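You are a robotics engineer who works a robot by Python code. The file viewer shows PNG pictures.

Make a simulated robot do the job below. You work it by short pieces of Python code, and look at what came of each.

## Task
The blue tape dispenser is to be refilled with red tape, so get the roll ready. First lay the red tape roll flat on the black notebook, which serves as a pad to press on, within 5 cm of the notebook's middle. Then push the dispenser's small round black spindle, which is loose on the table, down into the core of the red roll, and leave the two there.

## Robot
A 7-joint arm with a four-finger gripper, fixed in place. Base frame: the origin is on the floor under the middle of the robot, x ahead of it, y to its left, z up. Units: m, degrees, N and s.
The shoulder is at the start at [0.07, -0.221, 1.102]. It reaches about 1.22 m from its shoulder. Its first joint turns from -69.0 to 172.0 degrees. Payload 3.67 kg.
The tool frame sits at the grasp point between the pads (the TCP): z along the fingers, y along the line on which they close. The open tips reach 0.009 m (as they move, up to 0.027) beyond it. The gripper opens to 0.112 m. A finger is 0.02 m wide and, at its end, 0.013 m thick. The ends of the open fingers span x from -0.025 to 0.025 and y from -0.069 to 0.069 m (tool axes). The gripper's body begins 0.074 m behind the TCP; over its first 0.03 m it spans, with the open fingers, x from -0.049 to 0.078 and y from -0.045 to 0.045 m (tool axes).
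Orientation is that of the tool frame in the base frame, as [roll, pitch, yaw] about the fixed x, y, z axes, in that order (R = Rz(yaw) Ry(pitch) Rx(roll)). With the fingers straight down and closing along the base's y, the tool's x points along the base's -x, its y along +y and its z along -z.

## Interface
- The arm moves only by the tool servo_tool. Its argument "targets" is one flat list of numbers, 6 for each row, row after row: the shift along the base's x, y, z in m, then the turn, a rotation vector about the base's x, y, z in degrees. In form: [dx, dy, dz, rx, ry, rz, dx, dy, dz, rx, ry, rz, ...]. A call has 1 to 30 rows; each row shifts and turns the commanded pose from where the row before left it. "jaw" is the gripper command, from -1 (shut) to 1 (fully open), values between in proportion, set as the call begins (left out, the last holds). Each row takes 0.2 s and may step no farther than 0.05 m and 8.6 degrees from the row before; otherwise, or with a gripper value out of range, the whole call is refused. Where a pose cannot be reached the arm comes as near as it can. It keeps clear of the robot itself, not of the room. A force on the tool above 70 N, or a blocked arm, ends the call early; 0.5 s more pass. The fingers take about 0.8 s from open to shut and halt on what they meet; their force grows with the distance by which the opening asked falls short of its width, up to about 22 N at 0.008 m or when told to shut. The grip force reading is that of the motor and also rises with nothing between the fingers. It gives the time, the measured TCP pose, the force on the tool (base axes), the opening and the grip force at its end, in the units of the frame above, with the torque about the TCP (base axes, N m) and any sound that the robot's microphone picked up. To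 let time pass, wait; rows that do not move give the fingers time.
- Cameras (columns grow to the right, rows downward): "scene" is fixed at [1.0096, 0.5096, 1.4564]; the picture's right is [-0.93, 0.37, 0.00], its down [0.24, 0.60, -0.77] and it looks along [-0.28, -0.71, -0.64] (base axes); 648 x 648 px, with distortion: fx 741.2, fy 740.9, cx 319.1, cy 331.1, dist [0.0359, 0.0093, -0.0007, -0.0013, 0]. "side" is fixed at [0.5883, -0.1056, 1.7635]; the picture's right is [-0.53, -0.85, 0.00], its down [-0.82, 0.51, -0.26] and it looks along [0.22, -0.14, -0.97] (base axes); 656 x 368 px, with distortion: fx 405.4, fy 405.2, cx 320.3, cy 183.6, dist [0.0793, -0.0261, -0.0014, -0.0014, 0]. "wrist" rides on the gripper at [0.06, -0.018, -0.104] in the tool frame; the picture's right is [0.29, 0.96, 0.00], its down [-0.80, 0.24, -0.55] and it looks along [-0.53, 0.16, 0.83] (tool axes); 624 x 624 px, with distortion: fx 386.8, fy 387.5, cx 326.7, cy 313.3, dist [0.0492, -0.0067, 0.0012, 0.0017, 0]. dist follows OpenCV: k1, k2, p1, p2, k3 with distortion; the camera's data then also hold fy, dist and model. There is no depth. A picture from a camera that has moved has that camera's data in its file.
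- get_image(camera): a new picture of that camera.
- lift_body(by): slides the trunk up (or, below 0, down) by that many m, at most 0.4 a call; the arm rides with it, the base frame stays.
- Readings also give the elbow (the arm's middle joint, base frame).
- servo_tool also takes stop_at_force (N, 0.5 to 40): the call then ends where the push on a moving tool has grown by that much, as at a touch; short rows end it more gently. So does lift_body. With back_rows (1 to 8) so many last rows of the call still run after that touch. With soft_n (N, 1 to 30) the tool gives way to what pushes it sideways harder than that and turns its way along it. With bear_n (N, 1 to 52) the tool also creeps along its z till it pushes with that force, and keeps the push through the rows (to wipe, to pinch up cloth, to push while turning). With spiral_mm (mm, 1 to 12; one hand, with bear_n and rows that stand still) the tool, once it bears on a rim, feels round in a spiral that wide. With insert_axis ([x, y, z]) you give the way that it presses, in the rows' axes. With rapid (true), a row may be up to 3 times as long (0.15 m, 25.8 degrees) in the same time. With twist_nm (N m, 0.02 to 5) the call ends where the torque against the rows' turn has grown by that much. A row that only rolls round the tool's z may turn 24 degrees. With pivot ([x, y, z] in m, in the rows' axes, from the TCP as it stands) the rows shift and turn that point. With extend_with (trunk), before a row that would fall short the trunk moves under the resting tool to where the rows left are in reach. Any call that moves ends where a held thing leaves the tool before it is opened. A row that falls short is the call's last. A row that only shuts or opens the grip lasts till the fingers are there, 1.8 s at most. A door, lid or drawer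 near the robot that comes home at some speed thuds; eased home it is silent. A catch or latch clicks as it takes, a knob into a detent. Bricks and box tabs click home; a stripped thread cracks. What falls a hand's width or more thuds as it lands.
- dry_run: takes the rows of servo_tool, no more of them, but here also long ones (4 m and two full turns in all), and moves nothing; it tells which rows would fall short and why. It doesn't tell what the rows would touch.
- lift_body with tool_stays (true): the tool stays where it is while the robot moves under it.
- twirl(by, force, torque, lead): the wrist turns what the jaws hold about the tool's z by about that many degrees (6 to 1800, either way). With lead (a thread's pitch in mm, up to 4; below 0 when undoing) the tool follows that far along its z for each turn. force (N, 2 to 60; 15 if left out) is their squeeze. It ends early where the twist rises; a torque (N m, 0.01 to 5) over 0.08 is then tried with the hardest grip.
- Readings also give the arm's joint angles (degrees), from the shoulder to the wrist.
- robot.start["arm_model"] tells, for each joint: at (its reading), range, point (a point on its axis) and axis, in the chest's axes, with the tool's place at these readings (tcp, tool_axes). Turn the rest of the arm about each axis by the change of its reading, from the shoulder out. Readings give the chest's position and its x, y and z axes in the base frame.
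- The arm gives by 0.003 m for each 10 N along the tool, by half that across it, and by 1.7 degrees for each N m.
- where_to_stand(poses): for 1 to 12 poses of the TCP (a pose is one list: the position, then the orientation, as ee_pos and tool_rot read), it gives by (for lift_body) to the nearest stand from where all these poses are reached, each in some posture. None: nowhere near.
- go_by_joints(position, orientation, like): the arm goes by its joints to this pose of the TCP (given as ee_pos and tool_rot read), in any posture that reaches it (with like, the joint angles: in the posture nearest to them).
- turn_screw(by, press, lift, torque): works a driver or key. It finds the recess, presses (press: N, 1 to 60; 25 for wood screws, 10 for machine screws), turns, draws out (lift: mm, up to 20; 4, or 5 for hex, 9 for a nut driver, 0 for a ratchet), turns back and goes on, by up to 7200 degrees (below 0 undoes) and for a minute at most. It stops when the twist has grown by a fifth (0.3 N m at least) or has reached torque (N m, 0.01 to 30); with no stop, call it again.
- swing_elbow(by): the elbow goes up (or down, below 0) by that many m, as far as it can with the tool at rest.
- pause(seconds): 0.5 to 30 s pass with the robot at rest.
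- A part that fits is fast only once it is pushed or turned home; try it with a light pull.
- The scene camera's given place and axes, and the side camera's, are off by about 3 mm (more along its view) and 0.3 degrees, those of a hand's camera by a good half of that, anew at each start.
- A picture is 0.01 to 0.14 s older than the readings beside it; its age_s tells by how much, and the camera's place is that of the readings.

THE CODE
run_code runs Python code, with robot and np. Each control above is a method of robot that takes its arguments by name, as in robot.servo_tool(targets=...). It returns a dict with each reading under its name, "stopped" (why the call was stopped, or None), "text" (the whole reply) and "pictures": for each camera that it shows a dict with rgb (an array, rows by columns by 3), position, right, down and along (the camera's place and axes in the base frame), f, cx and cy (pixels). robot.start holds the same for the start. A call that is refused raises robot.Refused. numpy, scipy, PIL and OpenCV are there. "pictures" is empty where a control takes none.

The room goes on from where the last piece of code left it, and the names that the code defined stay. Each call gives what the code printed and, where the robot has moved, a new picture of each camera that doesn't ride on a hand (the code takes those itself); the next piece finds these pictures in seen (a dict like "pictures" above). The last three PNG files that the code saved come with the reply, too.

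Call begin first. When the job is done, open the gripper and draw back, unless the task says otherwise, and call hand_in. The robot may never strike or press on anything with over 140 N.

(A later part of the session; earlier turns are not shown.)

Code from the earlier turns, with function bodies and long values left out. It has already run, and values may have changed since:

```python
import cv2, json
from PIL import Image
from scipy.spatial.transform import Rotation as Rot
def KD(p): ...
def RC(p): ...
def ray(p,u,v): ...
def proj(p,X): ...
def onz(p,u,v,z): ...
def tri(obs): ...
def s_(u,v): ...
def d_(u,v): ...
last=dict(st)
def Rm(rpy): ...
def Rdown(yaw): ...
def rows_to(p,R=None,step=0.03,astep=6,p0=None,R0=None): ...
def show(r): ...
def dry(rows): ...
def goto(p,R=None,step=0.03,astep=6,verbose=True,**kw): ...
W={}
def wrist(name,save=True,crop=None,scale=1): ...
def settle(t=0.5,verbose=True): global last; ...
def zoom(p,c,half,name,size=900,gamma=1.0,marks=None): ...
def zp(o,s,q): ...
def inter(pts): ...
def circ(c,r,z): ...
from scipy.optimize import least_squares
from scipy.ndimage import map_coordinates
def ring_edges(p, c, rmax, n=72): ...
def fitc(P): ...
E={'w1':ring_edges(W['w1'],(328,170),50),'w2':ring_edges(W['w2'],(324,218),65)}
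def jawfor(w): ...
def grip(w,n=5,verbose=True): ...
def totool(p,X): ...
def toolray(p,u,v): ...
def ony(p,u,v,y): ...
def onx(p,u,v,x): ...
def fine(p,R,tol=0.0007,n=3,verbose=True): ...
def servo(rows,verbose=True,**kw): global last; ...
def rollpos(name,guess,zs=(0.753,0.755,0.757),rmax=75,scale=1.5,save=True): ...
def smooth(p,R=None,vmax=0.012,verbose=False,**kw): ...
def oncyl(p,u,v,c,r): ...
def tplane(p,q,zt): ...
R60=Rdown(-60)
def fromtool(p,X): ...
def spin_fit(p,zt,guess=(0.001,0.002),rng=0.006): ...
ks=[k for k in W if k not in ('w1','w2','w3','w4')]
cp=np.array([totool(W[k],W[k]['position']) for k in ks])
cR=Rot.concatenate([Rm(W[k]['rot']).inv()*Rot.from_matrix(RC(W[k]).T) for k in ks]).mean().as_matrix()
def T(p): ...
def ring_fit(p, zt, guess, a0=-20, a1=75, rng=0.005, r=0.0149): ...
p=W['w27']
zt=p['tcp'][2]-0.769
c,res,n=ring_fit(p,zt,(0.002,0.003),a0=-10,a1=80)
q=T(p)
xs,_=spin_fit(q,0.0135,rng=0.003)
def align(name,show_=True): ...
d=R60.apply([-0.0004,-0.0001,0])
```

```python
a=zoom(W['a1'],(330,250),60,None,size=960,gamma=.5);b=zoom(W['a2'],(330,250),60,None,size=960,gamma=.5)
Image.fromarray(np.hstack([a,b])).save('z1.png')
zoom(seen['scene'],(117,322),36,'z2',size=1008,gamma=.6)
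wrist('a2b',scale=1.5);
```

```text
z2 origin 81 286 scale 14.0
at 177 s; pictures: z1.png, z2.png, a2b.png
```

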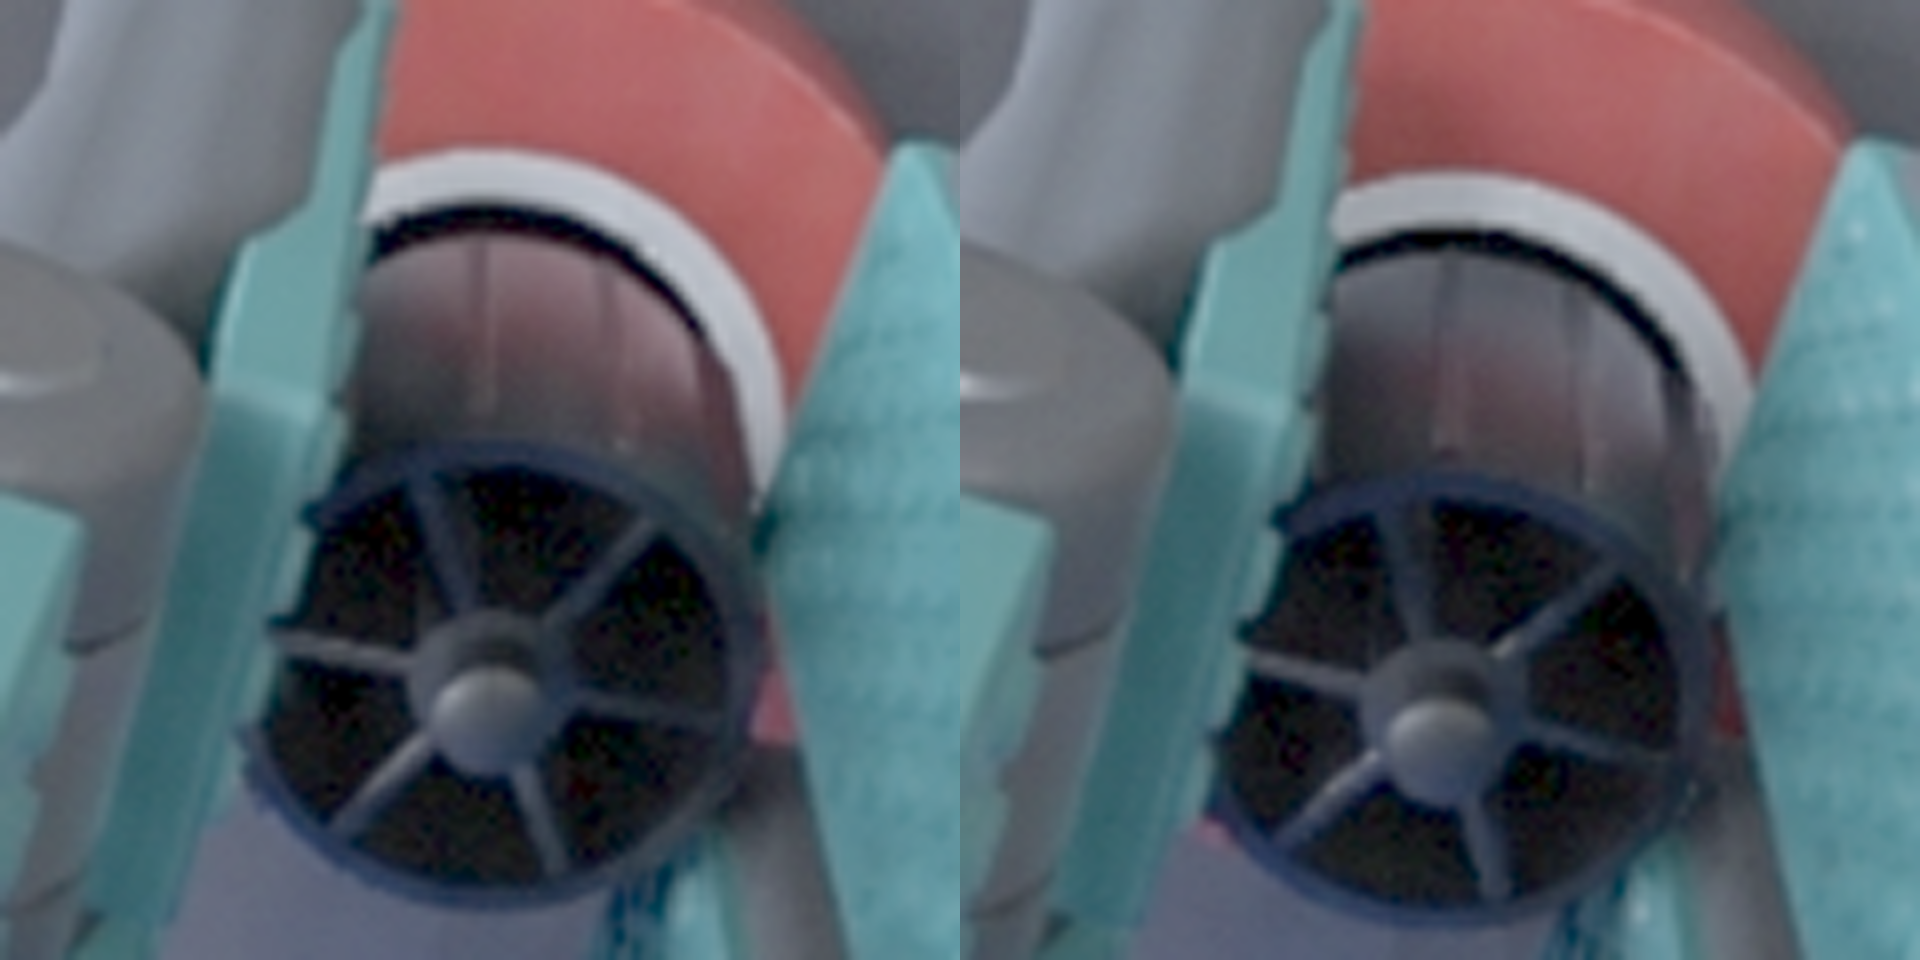

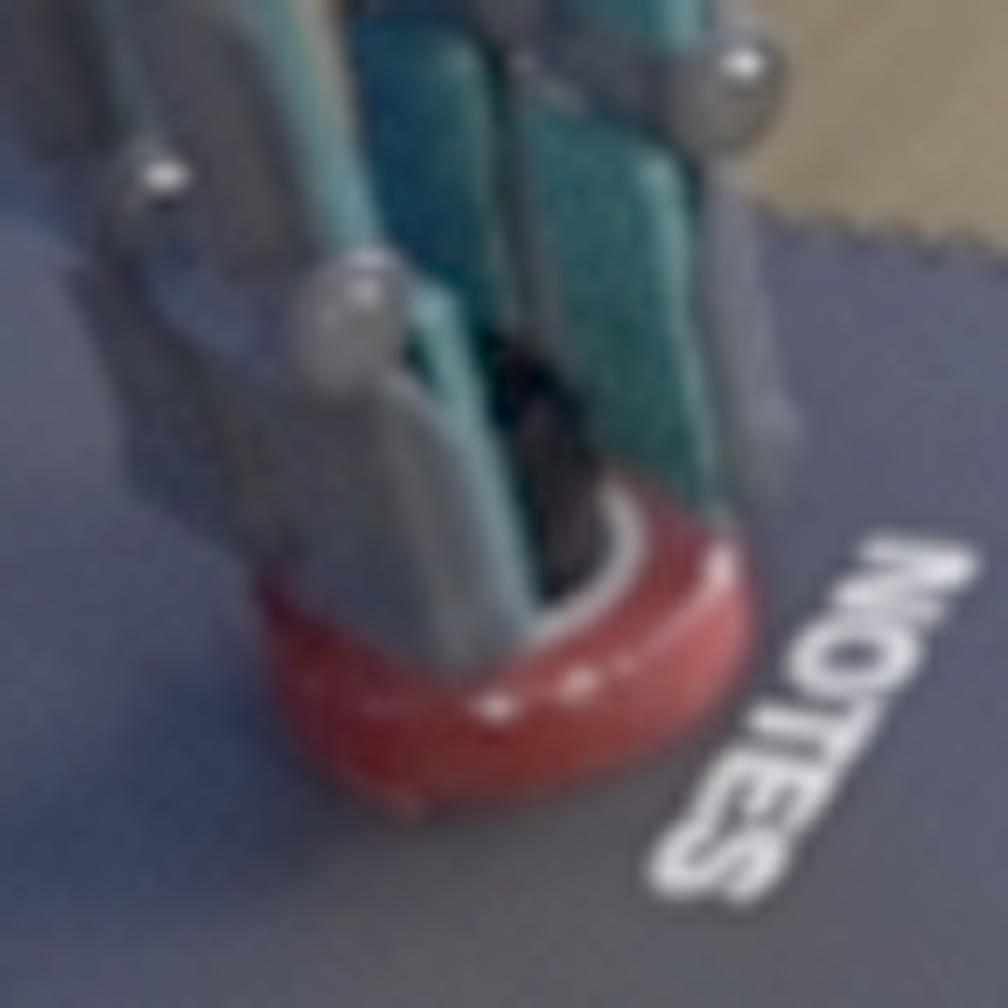

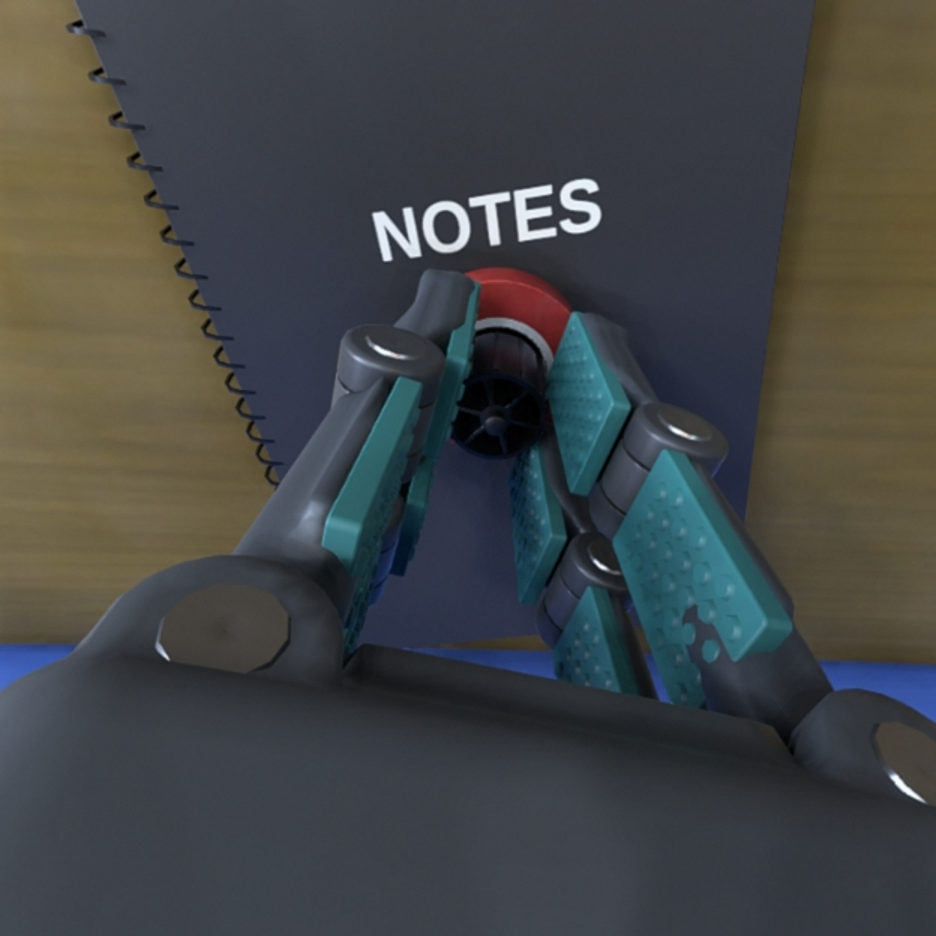

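```python
from scipy.optimize import minimize
def avgimg(name,n=6):
    p=wrist(name,save=False); acc=p['rgb'].astype(float)
    for i in range(n-1): acc=acc+robot.get_image(camera='wrist')['pictures']['wrist']['rgb']
    p['rgb']=(acc/n).round().astype(np.uint8); p['f32']=acc/n; return p
def top_fit(p,x0,amin=-60,amax=215,verbose=True):
    # fit inner rim (r=10.1mm), spokes; params: x,y,z (mm), tilt about y, tilt about x, spin (deg)
    q=T(p); g=np.sqrt(cv2.GaussianBlur((p['f32'] if 'f32' in p else p['rgb'].astype(float))[...,2],(0,0),0.5))
    A=np.radians(np.linspace(amin,amax,140))
    def pts(x,L):
        R=Rot.from_euler('zyx',[x[5],x[3],x[4]],degrees=True); return proj(q,R.apply(L)+x[:3]/1000)
    def samp(uv): return map_coordinates(g,[uv[:,1],uv[:,0]],order=3,prefilter=False)
    ring=lambda r:np.c_[r*np.cos(A),r*np.sin(A),0*A]
    rr=np.linspace(0.005,0.009,8)
    def spk(off): return np.vstack([np.c_[rr*np.cos(a)-off*np.sin(a),rr*np.sin(a)+off*np.cos(a),0*rr] for a in np.radians(np.arange(6)*60)])
    def cost(x):
        return -(np.mean(np.minimum(samp(pts(x,ring(0.0105)))-samp(pts(x,ring(0.0096))),4))+0.5*np.mean(samp(pts(x,spk(0)))-0.5*samp(pts(x,spk(0.0009)))-0.5*samp(pts(x,spk(-0.0009)))))
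    best=None
    for s in range(-30,30,10):
        x=np.array([*x0,0,0,s],float)
        r=minimize(cost,x,method='Nelder-Mead',options=dict(initial_simplex=x+np.vstack([np.zeros(6),np.diag([.4,.4,1,3,3,4])]),maxfev=1500,xatol=.01,fatol=1e-4))
        if best is None or r.fun<best.fun: best=r
    if verbose: print(best.x,best.fun)
    return best.x
avgimg('a2c')
for k,x0 in [('w23',(0.3,4.4,14)),('w24',(1.3,1.8,14)),('w26',(0,1.8,13.5)),('w27',(0,1.8,13.5)),('a1',(0,1.8,13.5)),('a2',(-1.3,1.8,13.5)),('a2c',(-1.3,1.8,13.5))]:
    print(k,end=' '); top_fit(W[k],x0)
zoom(W['a2c'],(330,250),60,'z1',size=1080,gamma=.45);
```

```text
w23 [ 0.3701  4.5037 13.7764  0.5794 -2.1851 30.0216] -3.4826380189028585
w24 [ 1.6188  1.6247 13.5512  1.425  -1.3486 29.7482] -3.3721663555680728
w26 [ -0.7911   1.8915  15.4534  -1.6565  -0.8001 -34.0302] -2.9917002925591754
w27 [ 0.9156  1.1632 11.8704  0.8127 -1.088  25.6054] -3.2108781124966583
a1 [ 0.9511  1.1486 11.8108  0.7673 -1.1648 25.6282] -2.8452960679373094
a2 [-0.4397  1.1956 11.9234  2.4645 -1.0562 29.2465] -2.677144691623264
a2c [-0.4306  1.1907 11.8956  2.4982 -1.2108 29.1569] -2.664028612914783
z1 origin 270 190 scale 9.0
at 177 s; pictures: z1.png
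```

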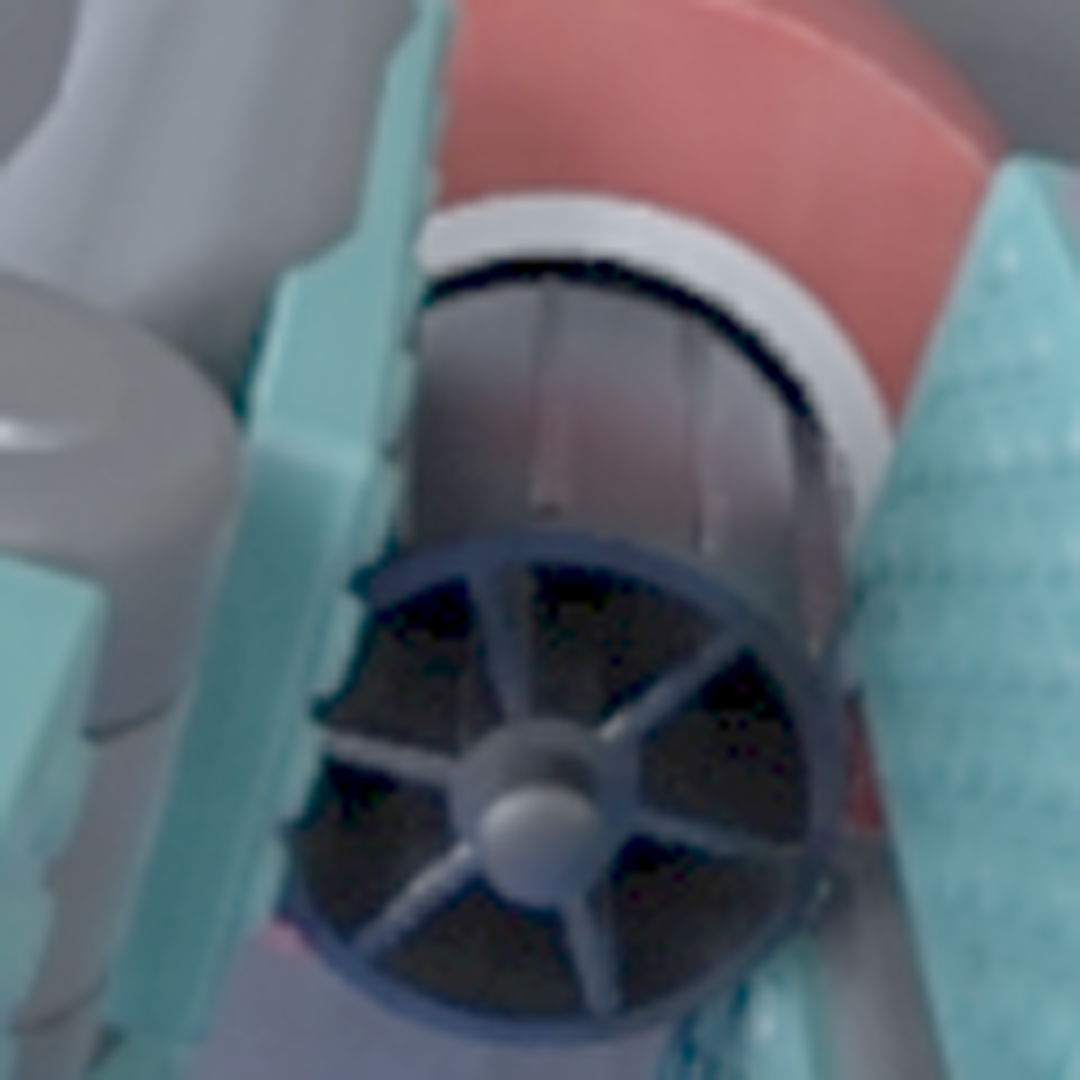

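```python
d=R60.apply([0.001,0,0])
servo([[d[0],d[1],0,0,0,0]]+[[0]*6]*2,verbose=False)
r=servo([[0,0,-0.0005,0,0,0]]*7+[[0]*6]*3,stop_at_force=14); print(robot.pause(seconds=1.0)['text']); settle(0.5,False)
p=avgimg('a3',3); top_fit(p,(-0.4,1.2,12)); print(ring_fit(p,p['tcp'][2]-0.769,(0.001,0.002),a0=-10,a1=45))
zoom(p,(330,250),70,'z1',size=1120,gamma=.5);
```

```text
clock: 179.9
ee_pos: [0.9839, -0.3726, 0.8002]
tool_rot: [-179.8, -0.3, 119.9]
wrist_force: [-1.2, -0.2, 6.5]
mean force: [-0.77, -1.1, 6.77]
ft_torque: [0.07, 0.07, 0.01]
grip_width: 0.022
grip_force: 20.9
joint angles: [94.6, 32.2, 65.2, 51.7, 107.7, 75.5, -103.6]
elbow: [0.5284, -0.4716, 1.1313]
joints allow a turn about the tool's z of: [280.0, -70.0]
trunk travel left (down, up): [-0.56, 0.28]
chest position: [0.0, 0.0001, 1.1118]
chest axes: [[1.0, -0.0001, 0.0003], [0.0001, 1.0, 0.0004], [-0.0003, -0.0004, 1.0]]
clock: 180.9
ee_pos: [0.984, -0.3727, 0.8002]
tool_rot: [-179.8, -0.3, 119.9]
wrist_force: [0.0, 0.0, 6.8]
mean force: [-0.97, -0.07, 6.28]
ft_torque: [0.07, 0.05, 0.04]
grip_width: 0.022
grip_force: 21.0
joint angles: [94.6, 32.2, 65.2, 51.7, 107.7, 75.5, -103.6]
elbow: [0.5284, -0.4716, 1.1313]
trunk travel left (down, up): [-0.56, 0.28]
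chest position: [0.0001, 0.0001, 1.1118]
chest axes: [[1.0, 0.0, 0.0003], [0.0, 1.0, 0.0004], [-0.0003, -0.0004, 1.0]]
[-0.7291  1.3048 12.4503  1.9429 -0.8419 29.0039] -2.638263867770468
(array([0.0003, 0.0008]), 2.0255468618451608e-05, 40)
z1 origin 260 180 scale 8.0
at 181 s; pictures: scene, side, z1.png
```

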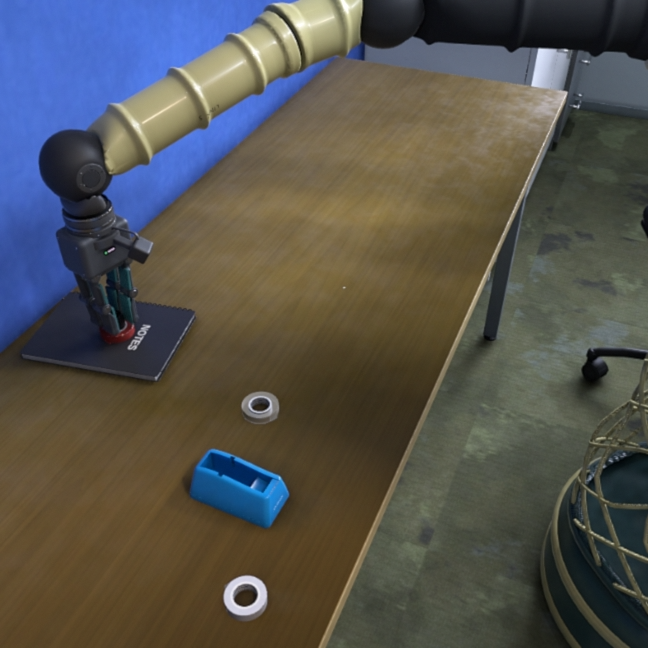

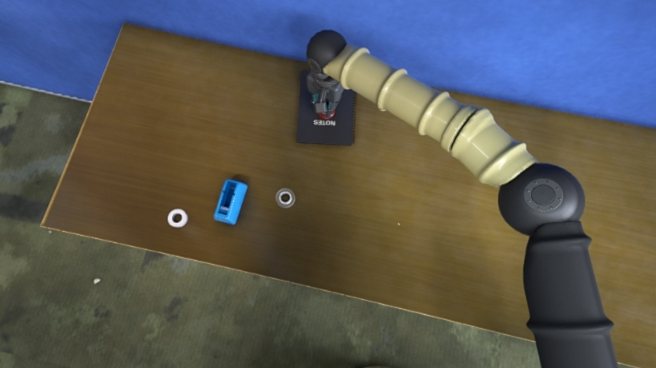

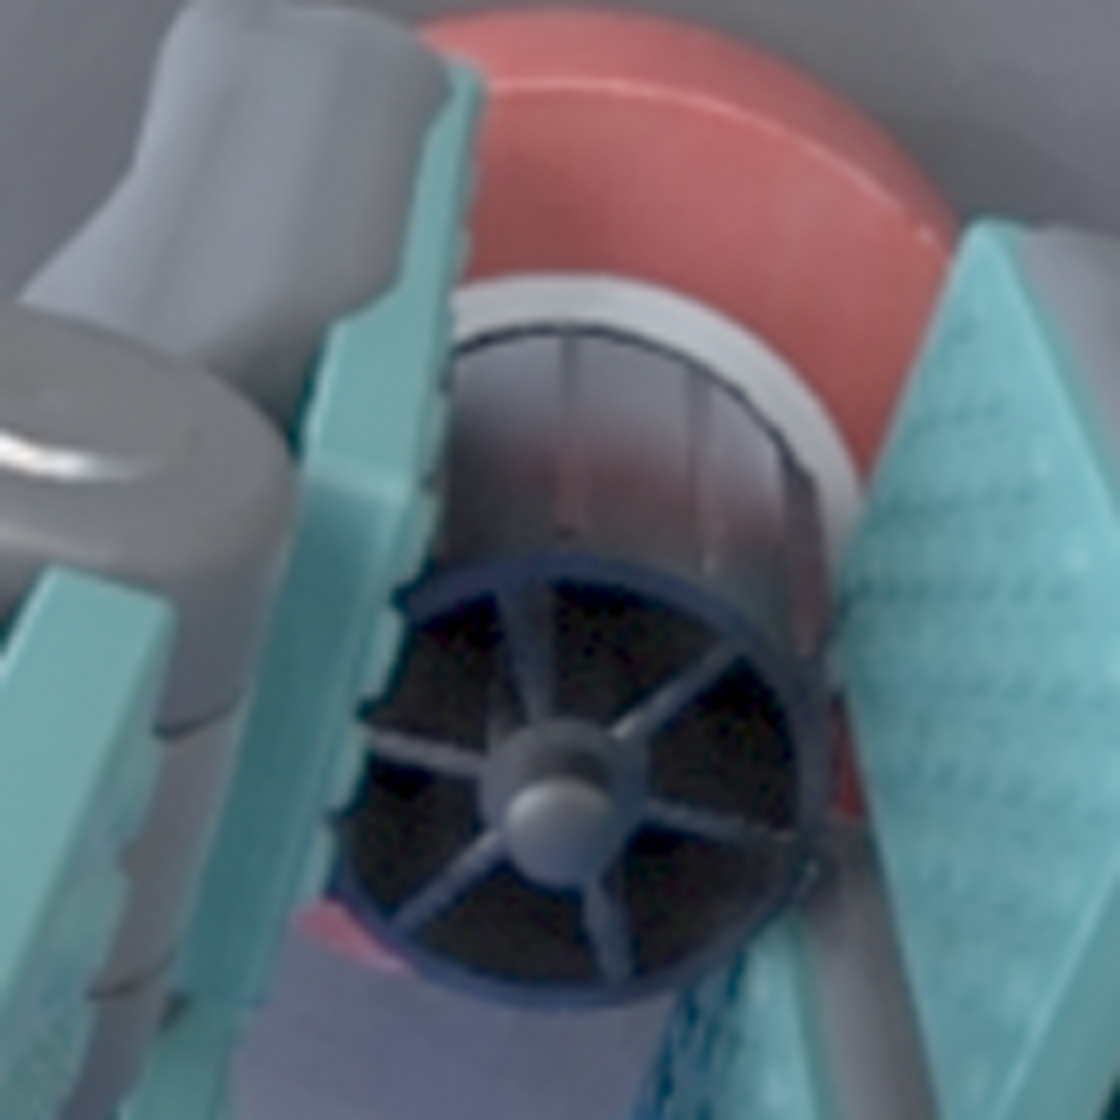

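```python
def mf(t=0.6):
    global last
    last=robot.pause(seconds=t); return np.array(last['mean force'])
for i in range(6):
    r=servo([[0,0,-0.0005,0,0,0]]*3+[[0]*6]*2,verbose=False)
    f=mf(); print(last['ee_pos'],last['tool_rot'],f,last['ft_torque'],last['grip_width'])
    if f[2]>24 or last['ee_pos'][2]<0.7945 or r['stopped'] or abs(last['grip_width']-0.022)>0.002: break
p=avgimg('a4',3); top_fit(p,(-0.4,1.2,12)); 
zoom(p,(330,250),70,'z1',size=1120,gamma=.5);
```

```text
[0.9844, -0.3739, 0.7948] [-179.7, -0.3, 119.9] [ 0.28 -0.26 -0.36] [0.0, 0.01, 0.02] 0.022
[0.982, -0.3735, 0.7935] [-179.7, -0.3, 119.9] [ 0.37 -0.04  0.4 ] [0.0, -0.02, -0.01] 0.022
[-0.6218  1.272  12.2384  2.203  -0.7848 29.0078] -2.6294529046453987
z1 origin 260 180 scale 8.0
at 185 s; pictures: scene, side, z1.png
```

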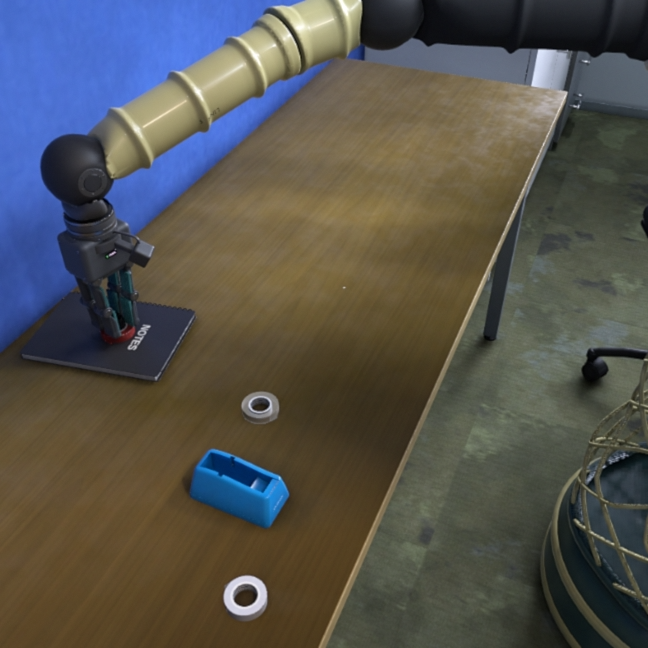

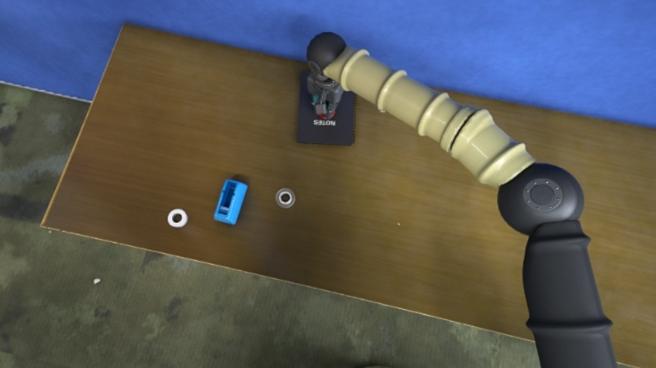

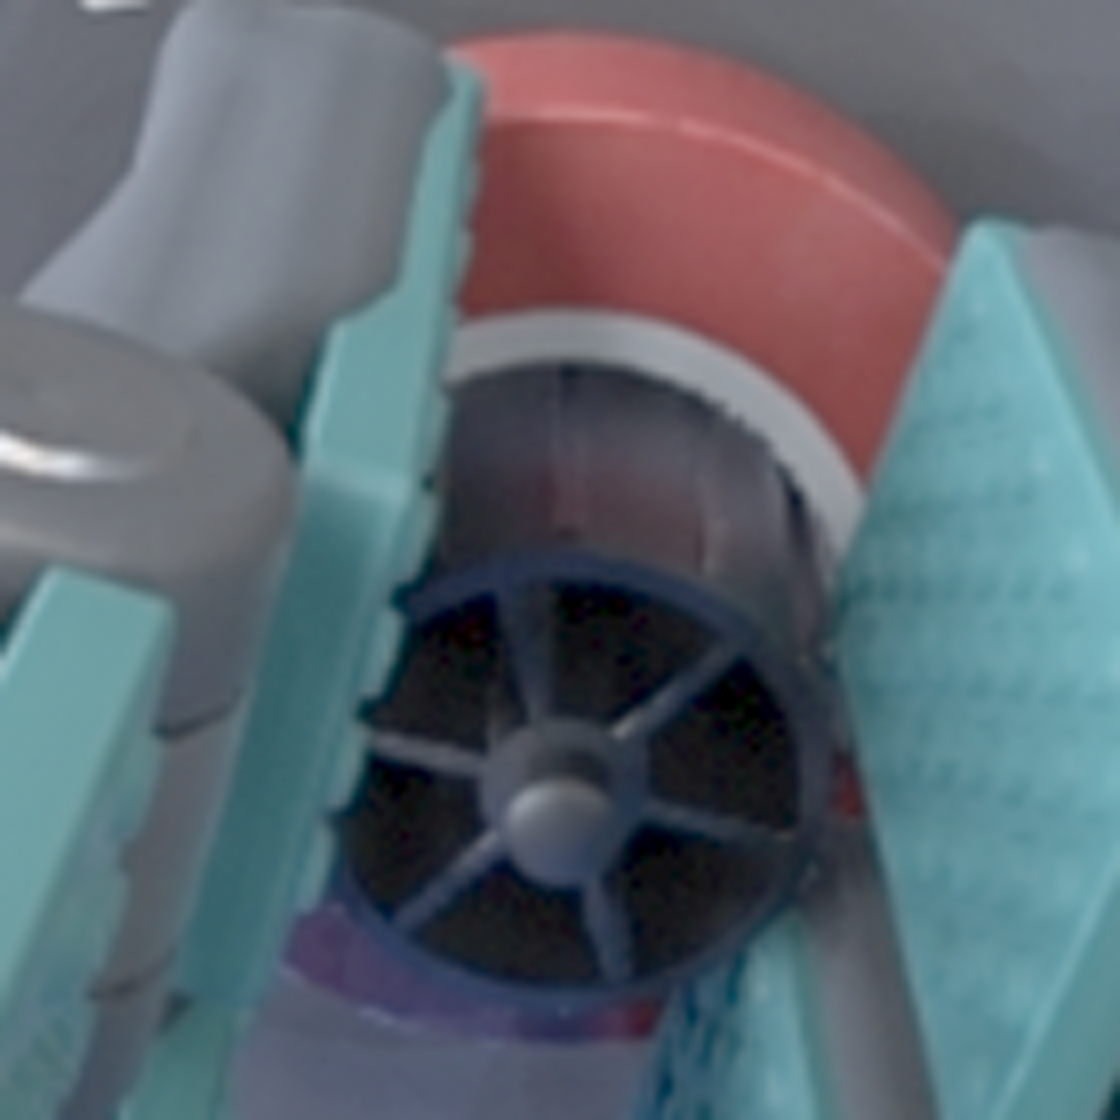

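```python
for i in range(7):
    r=servo([[0,0,-0.0005,0,0,0]]*2+[[0]*6]*2,verbose=False)
    f=mf(); print(last['ee_pos'],last['tool_rot'],f,last['ft_torque'],last['grip_width'])
    if f[2]>11 or r['stopped'] or abs(last['grip_width']-0.022)>0.002: break
p=avgimg('a5',3); top_fit(p,(-0.4,1.2,12)); 
zoom(p,(330,250),80,'z1',size=1120,gamma=.5);
```

```text
[0.9828, -0.3734, 0.793] [-179.7, -0.3, 119.9] [0.13 0.5  0.74] [-0.02, 0.01, -0.04] 0.022
[0.9832, -0.373, 0.793] [-179.6, -0.3, 119.9] [-0.47 -0.58  2.85] [-0.02, 0.02, 0.0] 0.022
[0.9833, -0.3731, 0.793] [-179.7, -0.3, 119.9] [-0.24  0.65  3.14] [-0.01, 0.03, -0.01] 0.022
[0.9845, -0.3721, 0.7913] [-179.7, -0.3, 119.9] [-0.66  0.46  4.89] [0.02, 0.03, -0.02] 0.022
[0.9849, -0.3718, 0.7913] [-179.7, -0.3, 119.9] [-1.54 -0.03  6.1 ] [-0.02, 0.05, 0.0] 0.022
[0.9846, -0.3717, 0.7913] [180.0, -0.2, 119.9] [ 1.3  -0.11  7.97] [-0.03, -0.07, 0.02] 0.022
[0.9847, -0.3717, 0.7912] [-179.8, -0.2, 119.9] [-0.93 -0.72 11.17] [-0.08, 0.04, -0.02] 0.022
[-0.5961  1.2611 12.194   2.1395 -0.8202 29.0796] -2.640771091669596
z1 origin 250 170 scale 7.0
at 196 s; pictures: scene, side, z1.png
```

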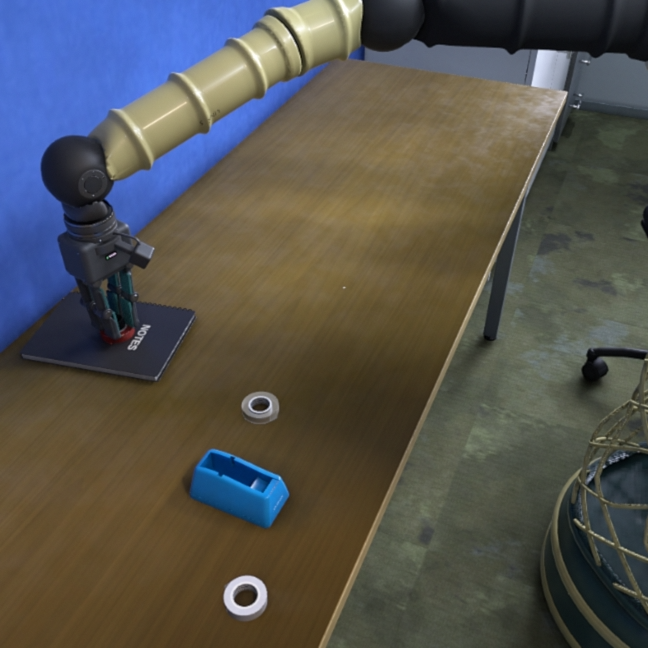

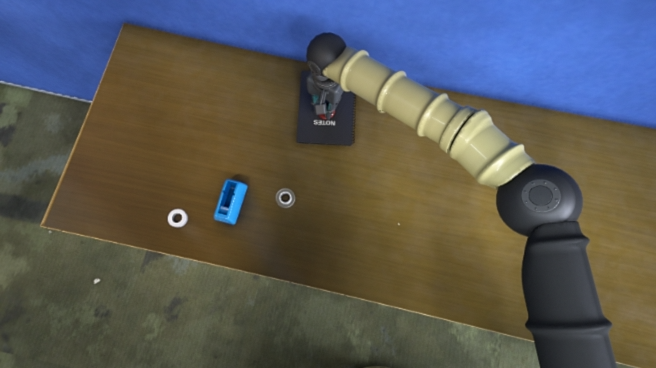

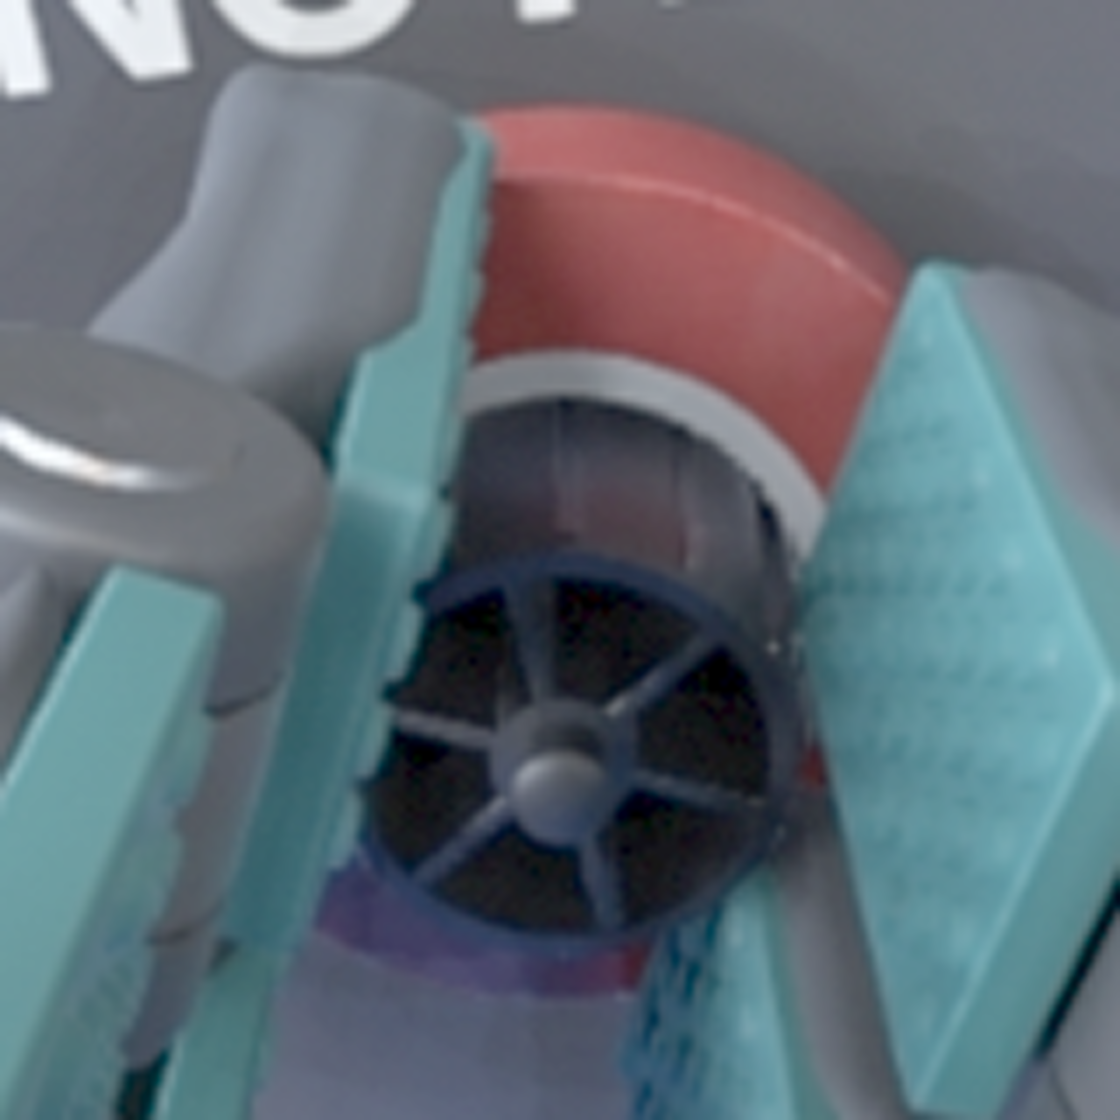

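```python
for i in range(4):
    servo([[0,0,0.0013,0,0,0]]+[[0]*6]*2,verbose=False); f=mf(); print(last['ee_pos'],f)
    if f[2]<3: break
grip(0.028,n=4); grip(0.045,n=3)
smooth(np.array(last['ee_pos'])+[0,0,0.022],None,vmax=0.005); grip(0.075,n=3,verbose=False); settle()
p=avgimg('b1',4); zoom(p,(330,245),80,'z1',size=1120,gamma=.55)
zoom(seen['scene'],(117,322),36,None);
```

```text
[0.9845, -0.3716, 0.7912] [ 1.08 -0.9   9.57]
[0.9847, -0.3716, 0.7913] [-0.74 -0.11  8.05]
[0.9849, -0.3716, 0.7913] [-0.38  0.39  6.33]
[0.9844, -0.3716, 0.7914] [ 0.66 -0.43  2.94]
{'clock': 202.3, 'ee_pos': [0.9846, -0.3719, 0.7913], 'tool_rot': [-179.9, -0.2, 119.9], 'wrist_force': [-0.6, -0.2, 2.9], 'ft_torque': [-0.02, -0.06, -0.02], 'grip_width': 0.0284, 'grip_force': 0.1, 'joint angles': [94.2, 32.3, 65.1, 51.8, 107.5, 74.8, -103.5], 'elbow': [0.5279, -0.4699, 1.1321], 'stopped': None}
{'clock': 203.3, 'ee_pos': [0.9824, -0.3712, 0.7911], 'tool_rot': [-179.8, -0.3, 119.9], 'wrist_force': [-0.5, 0.4, 2.2], 'ft_torque': [0.0, 0.05, 0.01], 'grip_width': 0.0452, 'grip_force': 0.3, 'joint angles': [94.2, 32.3, 65.1, 51.8, 107.5, 74.8, -103.5], 'elbow': [0.5279, -0.4699, 1.1321], 'stopped': None}
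{'clock': 207.3, 'ee_pos': [0.9831, -0.3715, 0.8113], 'tool_rot': [-179.9, -0.3, 119.9], 'wrist_force': [-0.2, -0.5, -0.3], 'ft_torque': [-0.01, 0.01, -0.01], 'grip_width': 0.0751, 'grip_force': 0.0, 'joint angles': [95.5, 32.6, 65.3, 52.5, 107.6, 76.0, -103.3], 'elbow': [0.5251, -0.4732, 1.1399], 'stopped': None}
z1 origin 250 165 scale 7.0
at 207 s; pictures: scene, side, z1.png
```

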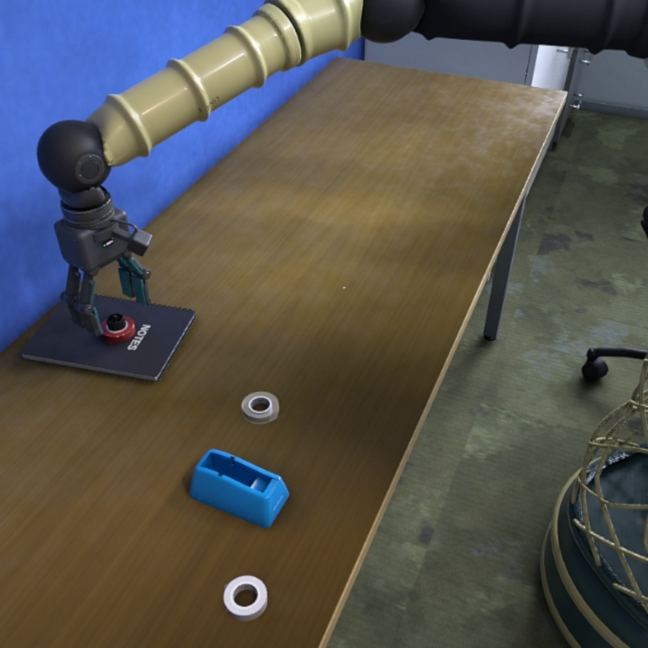

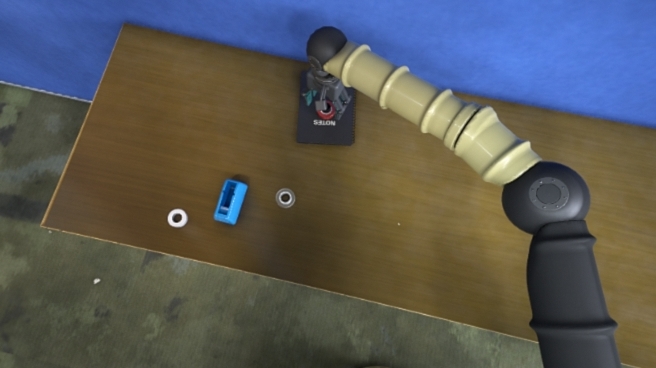

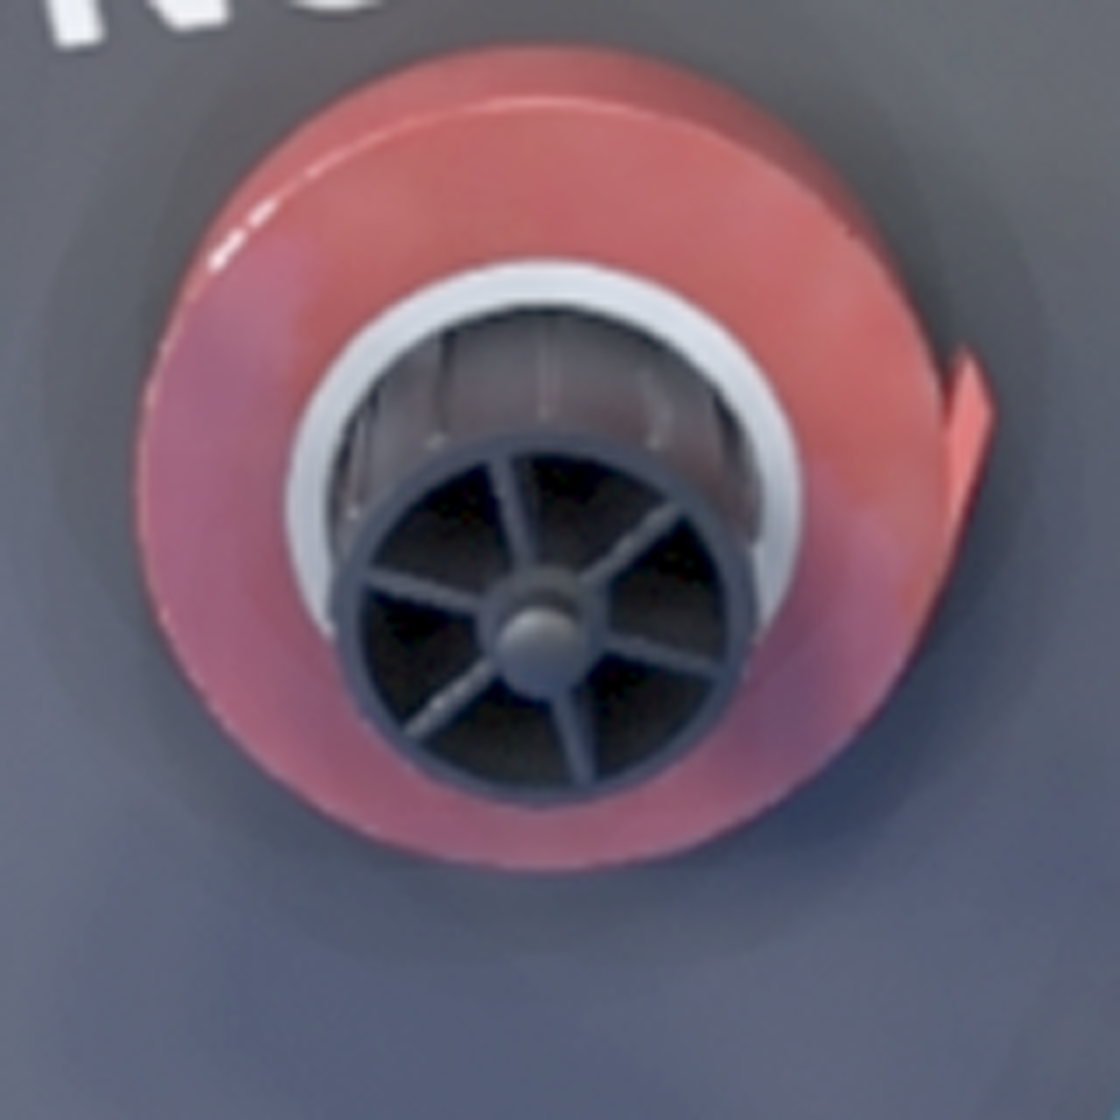

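```python
def protrusion(name):
    p=W[name]; q=T(p); zt=p['tcp'][2]-0.769
    c,res,n=ring_fit(p,zt,(0.0,0.001),a0=-85,a1=105)
    best=None
    for h in np.arange(0.008,0.019,0.002):
        xs,s=spin_fit(q,zt-h,guess=c,rng=0.003)
        if best is None or np.hypot(*(xs[:2]-c))<best[0]: best=(np.hypot(*(xs[:2]-c)),h,xs)
    for i in range(2):
        h=best[1]+(c[0]-best[2][0])/((0.0597-c[0])/(0.1044+zt-best[1]))
        xs,s=spin_fit(q,zt-h,guess=c,rng=0.001); best=(0,h,xs)
    print(name,'ring',c,'zt',round(zt,4),'protrusion',round(h,4),'top',xs)
    x=top_fit(p,(xs[0]*1000,xs[1]*1000,(zt-h)*1000),amin=0,amax=358)
    return c,h
c,h=protrusion('b1')
smooth(np.array(last['ee_pos'])+[0,0,0.012],None,vmax=0.005)
grip(0.008,n=6); settle()
p=avgimg('b2',2); zoom(p,(330,245),100,'z1',size=1000,gamma=.55)
d=R60.apply([c[0]-0.0,c[1]-0.0015,0]); print(d)
```

```text
b1 ring [ 0.0008 -0.0001] zt 0.0423 protrusion 0.0143 top [ 0.0008 -0.0001  0.0098]
[ -0.9389   0.3921  31.9241   1.5537  -0.0947 -30.2424] -3.595973413763902
{'clock': 210.5, 'ee_pos': [0.9828, -0.3723, 0.8248], 'tool_rot': [180.0, -0.5, 119.9], 'wrist_force': [-0.9, -0.7, 0.4], 'ft_torque': [0.02, -0.01, -0.01], 'grip_width': 0.0083, 'grip_force': 0.0, 'joint angles': [96.3, 32.8, 65.4, 52.8, 107.8, 76.8, -103.2], 'elbow': [0.5224, -0.4746, 1.146], 'stopped': None}
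{'clock': 211.0, 'ee_pos': [0.9828, -0.3723, 0.8248], 'tool_rot': [180.0, -0.5, 119.9], 'wrist_force': [0.4, 0.4, 0.0], 'ft_torque': [0.0, 0.01, 0.02], 'grip_width': 0.0083, 'grip_force': 0.0, 'joint angles': [96.3, 32.8, 65.4, 52.8, 107.8, 76.8, -103.2], 'elbow': [0.5224, -0.4746, 1.146], 'stopped': None}
z1 origin 230 145 scale 5.0
[-0.0017 -0.0001 -0.    ]
at 211 s; pictures: scene, side, z1.png
```

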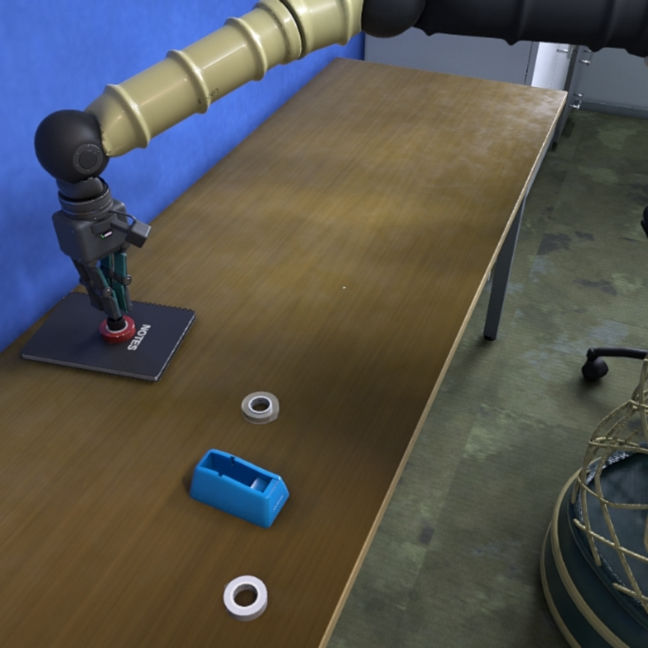

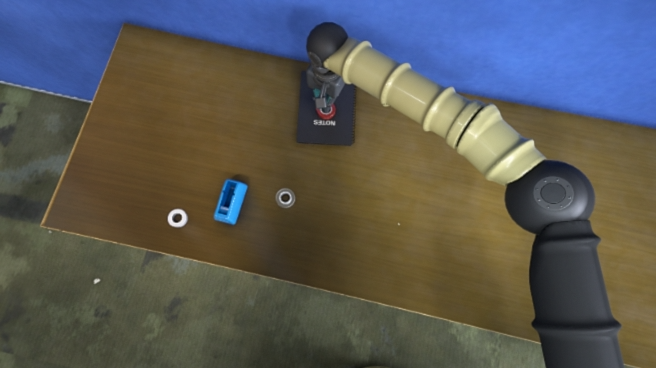

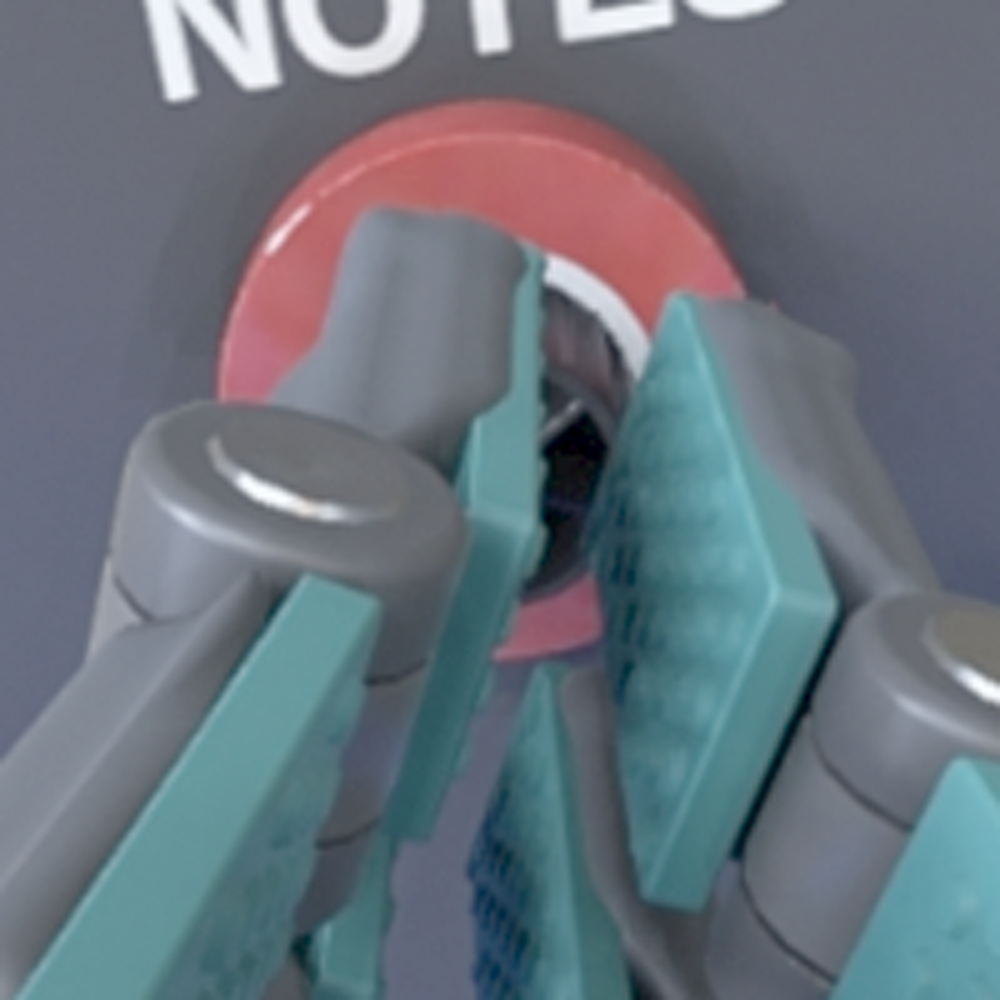

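```python
smooth((0.9816,-0.3717,0.813),R60,vmax=0.004); settle()
r=servo([[0,0,-0.0007,0,0,0]]*18,verbose=False,stop_at_force=4); f=mf(); print(last['ee_pos'],f)
for i in range(9):
    r=servo([[0,0,-0.0006,0,0,0]]*2+[[0]*6]*2,verbose=False)
    f=mf(); print(last['ee_pos'],last['tool_rot'],f,last['ft_torque'],last['grip_width'])
    if f[2]>19 or r['stopped'] or abs(last['grip_width']-0.0083)>0.003 or last['ee_pos'][2]<0.798: break
p=avgimg('b3',2); zoom(p,(330,255),100,'z1',size=1000,gamma=.55);
```

```text
{'clock': 212.8, 'ee_pos': [0.9822, -0.3725, 0.8126], 'tool_rot': [179.7, 0.0, 119.9], 'wrist_force': [-0.1, -0.3, 0.1], 'ft_torque': [0.02, 0.0, -0.01], 'grip_width': 0.0083, 'grip_force': 0.1, 'joint angles': [95.8, 33.0, 65.2, 53.3, 107.3, 75.6, -102.8], 'elbow': [0.5253, -0.4763, 1.1409], 'stopped': None}
!! 216.3 ["stopped in row 15: the force on the tool changed by as much as was asked; the commanded pose now lies on the row's line, as far along as the tool got"]
[0.9815, -0.3721, 0.8065] [-0.14  0.47  1.58]
[0.9812, -0.3716, 0.8065] [179.7, 0.1, 119.9] [ 0.33 -0.49  2.9 ] [-0.05, -0.01, 0.0] 0.0083
[0.9814, -0.372, 0.8065] [179.7, 0.1, 119.9] [-0.23  1.01  3.19] [-0.01, -0.01, 0.02] 0.0083
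[0.9812, -0.3717, 0.8064] [179.5, 0.1, 119.9] [ 1.3  -0.43  8.4 ] [-0.06, 0.02, 0.01] 0.0083
[0.9814, -0.372, 0.8064] [179.7, 0.0, 119.9] [-0.34  0.61  8.35] [-0.02, 0.0, 0.05] 0.0083
[0.9816, -0.3718, 0.8064] [179.8, 0.0, 119.9] [-2.   -0.55 10.6 ] [-0.05, 0.09, 0.02] 0.0083
[0.9812, -0.3717, 0.8064] [179.6, 0.2, 119.9] [ 0.52 -0.47 11.62] [-0.1, 0.0, 0.02] 0.0083
[0.9814, -0.3719, 0.8064] [179.6, 0.1, 119.9] [-0.76  0.32 15.12] [-0.07, 0.07, -0.03] 0.0083
[0.9816, -0.3717, 0.8064] [179.8, 0.1, 119.8] [-2.27 -0.35 17.17] [-0.1, 0.09, 0.01] 0.0083
[0.9816, -0.3716, 0.8063] [179.8, 0.1, 119.8] [-2.57 -0.95 18.63] [-0.08, 0.18, 0.02] 0.0083
z1 origin 230 155 scale 5.0
at 230 s; pictures: scene, side, z1.png
```

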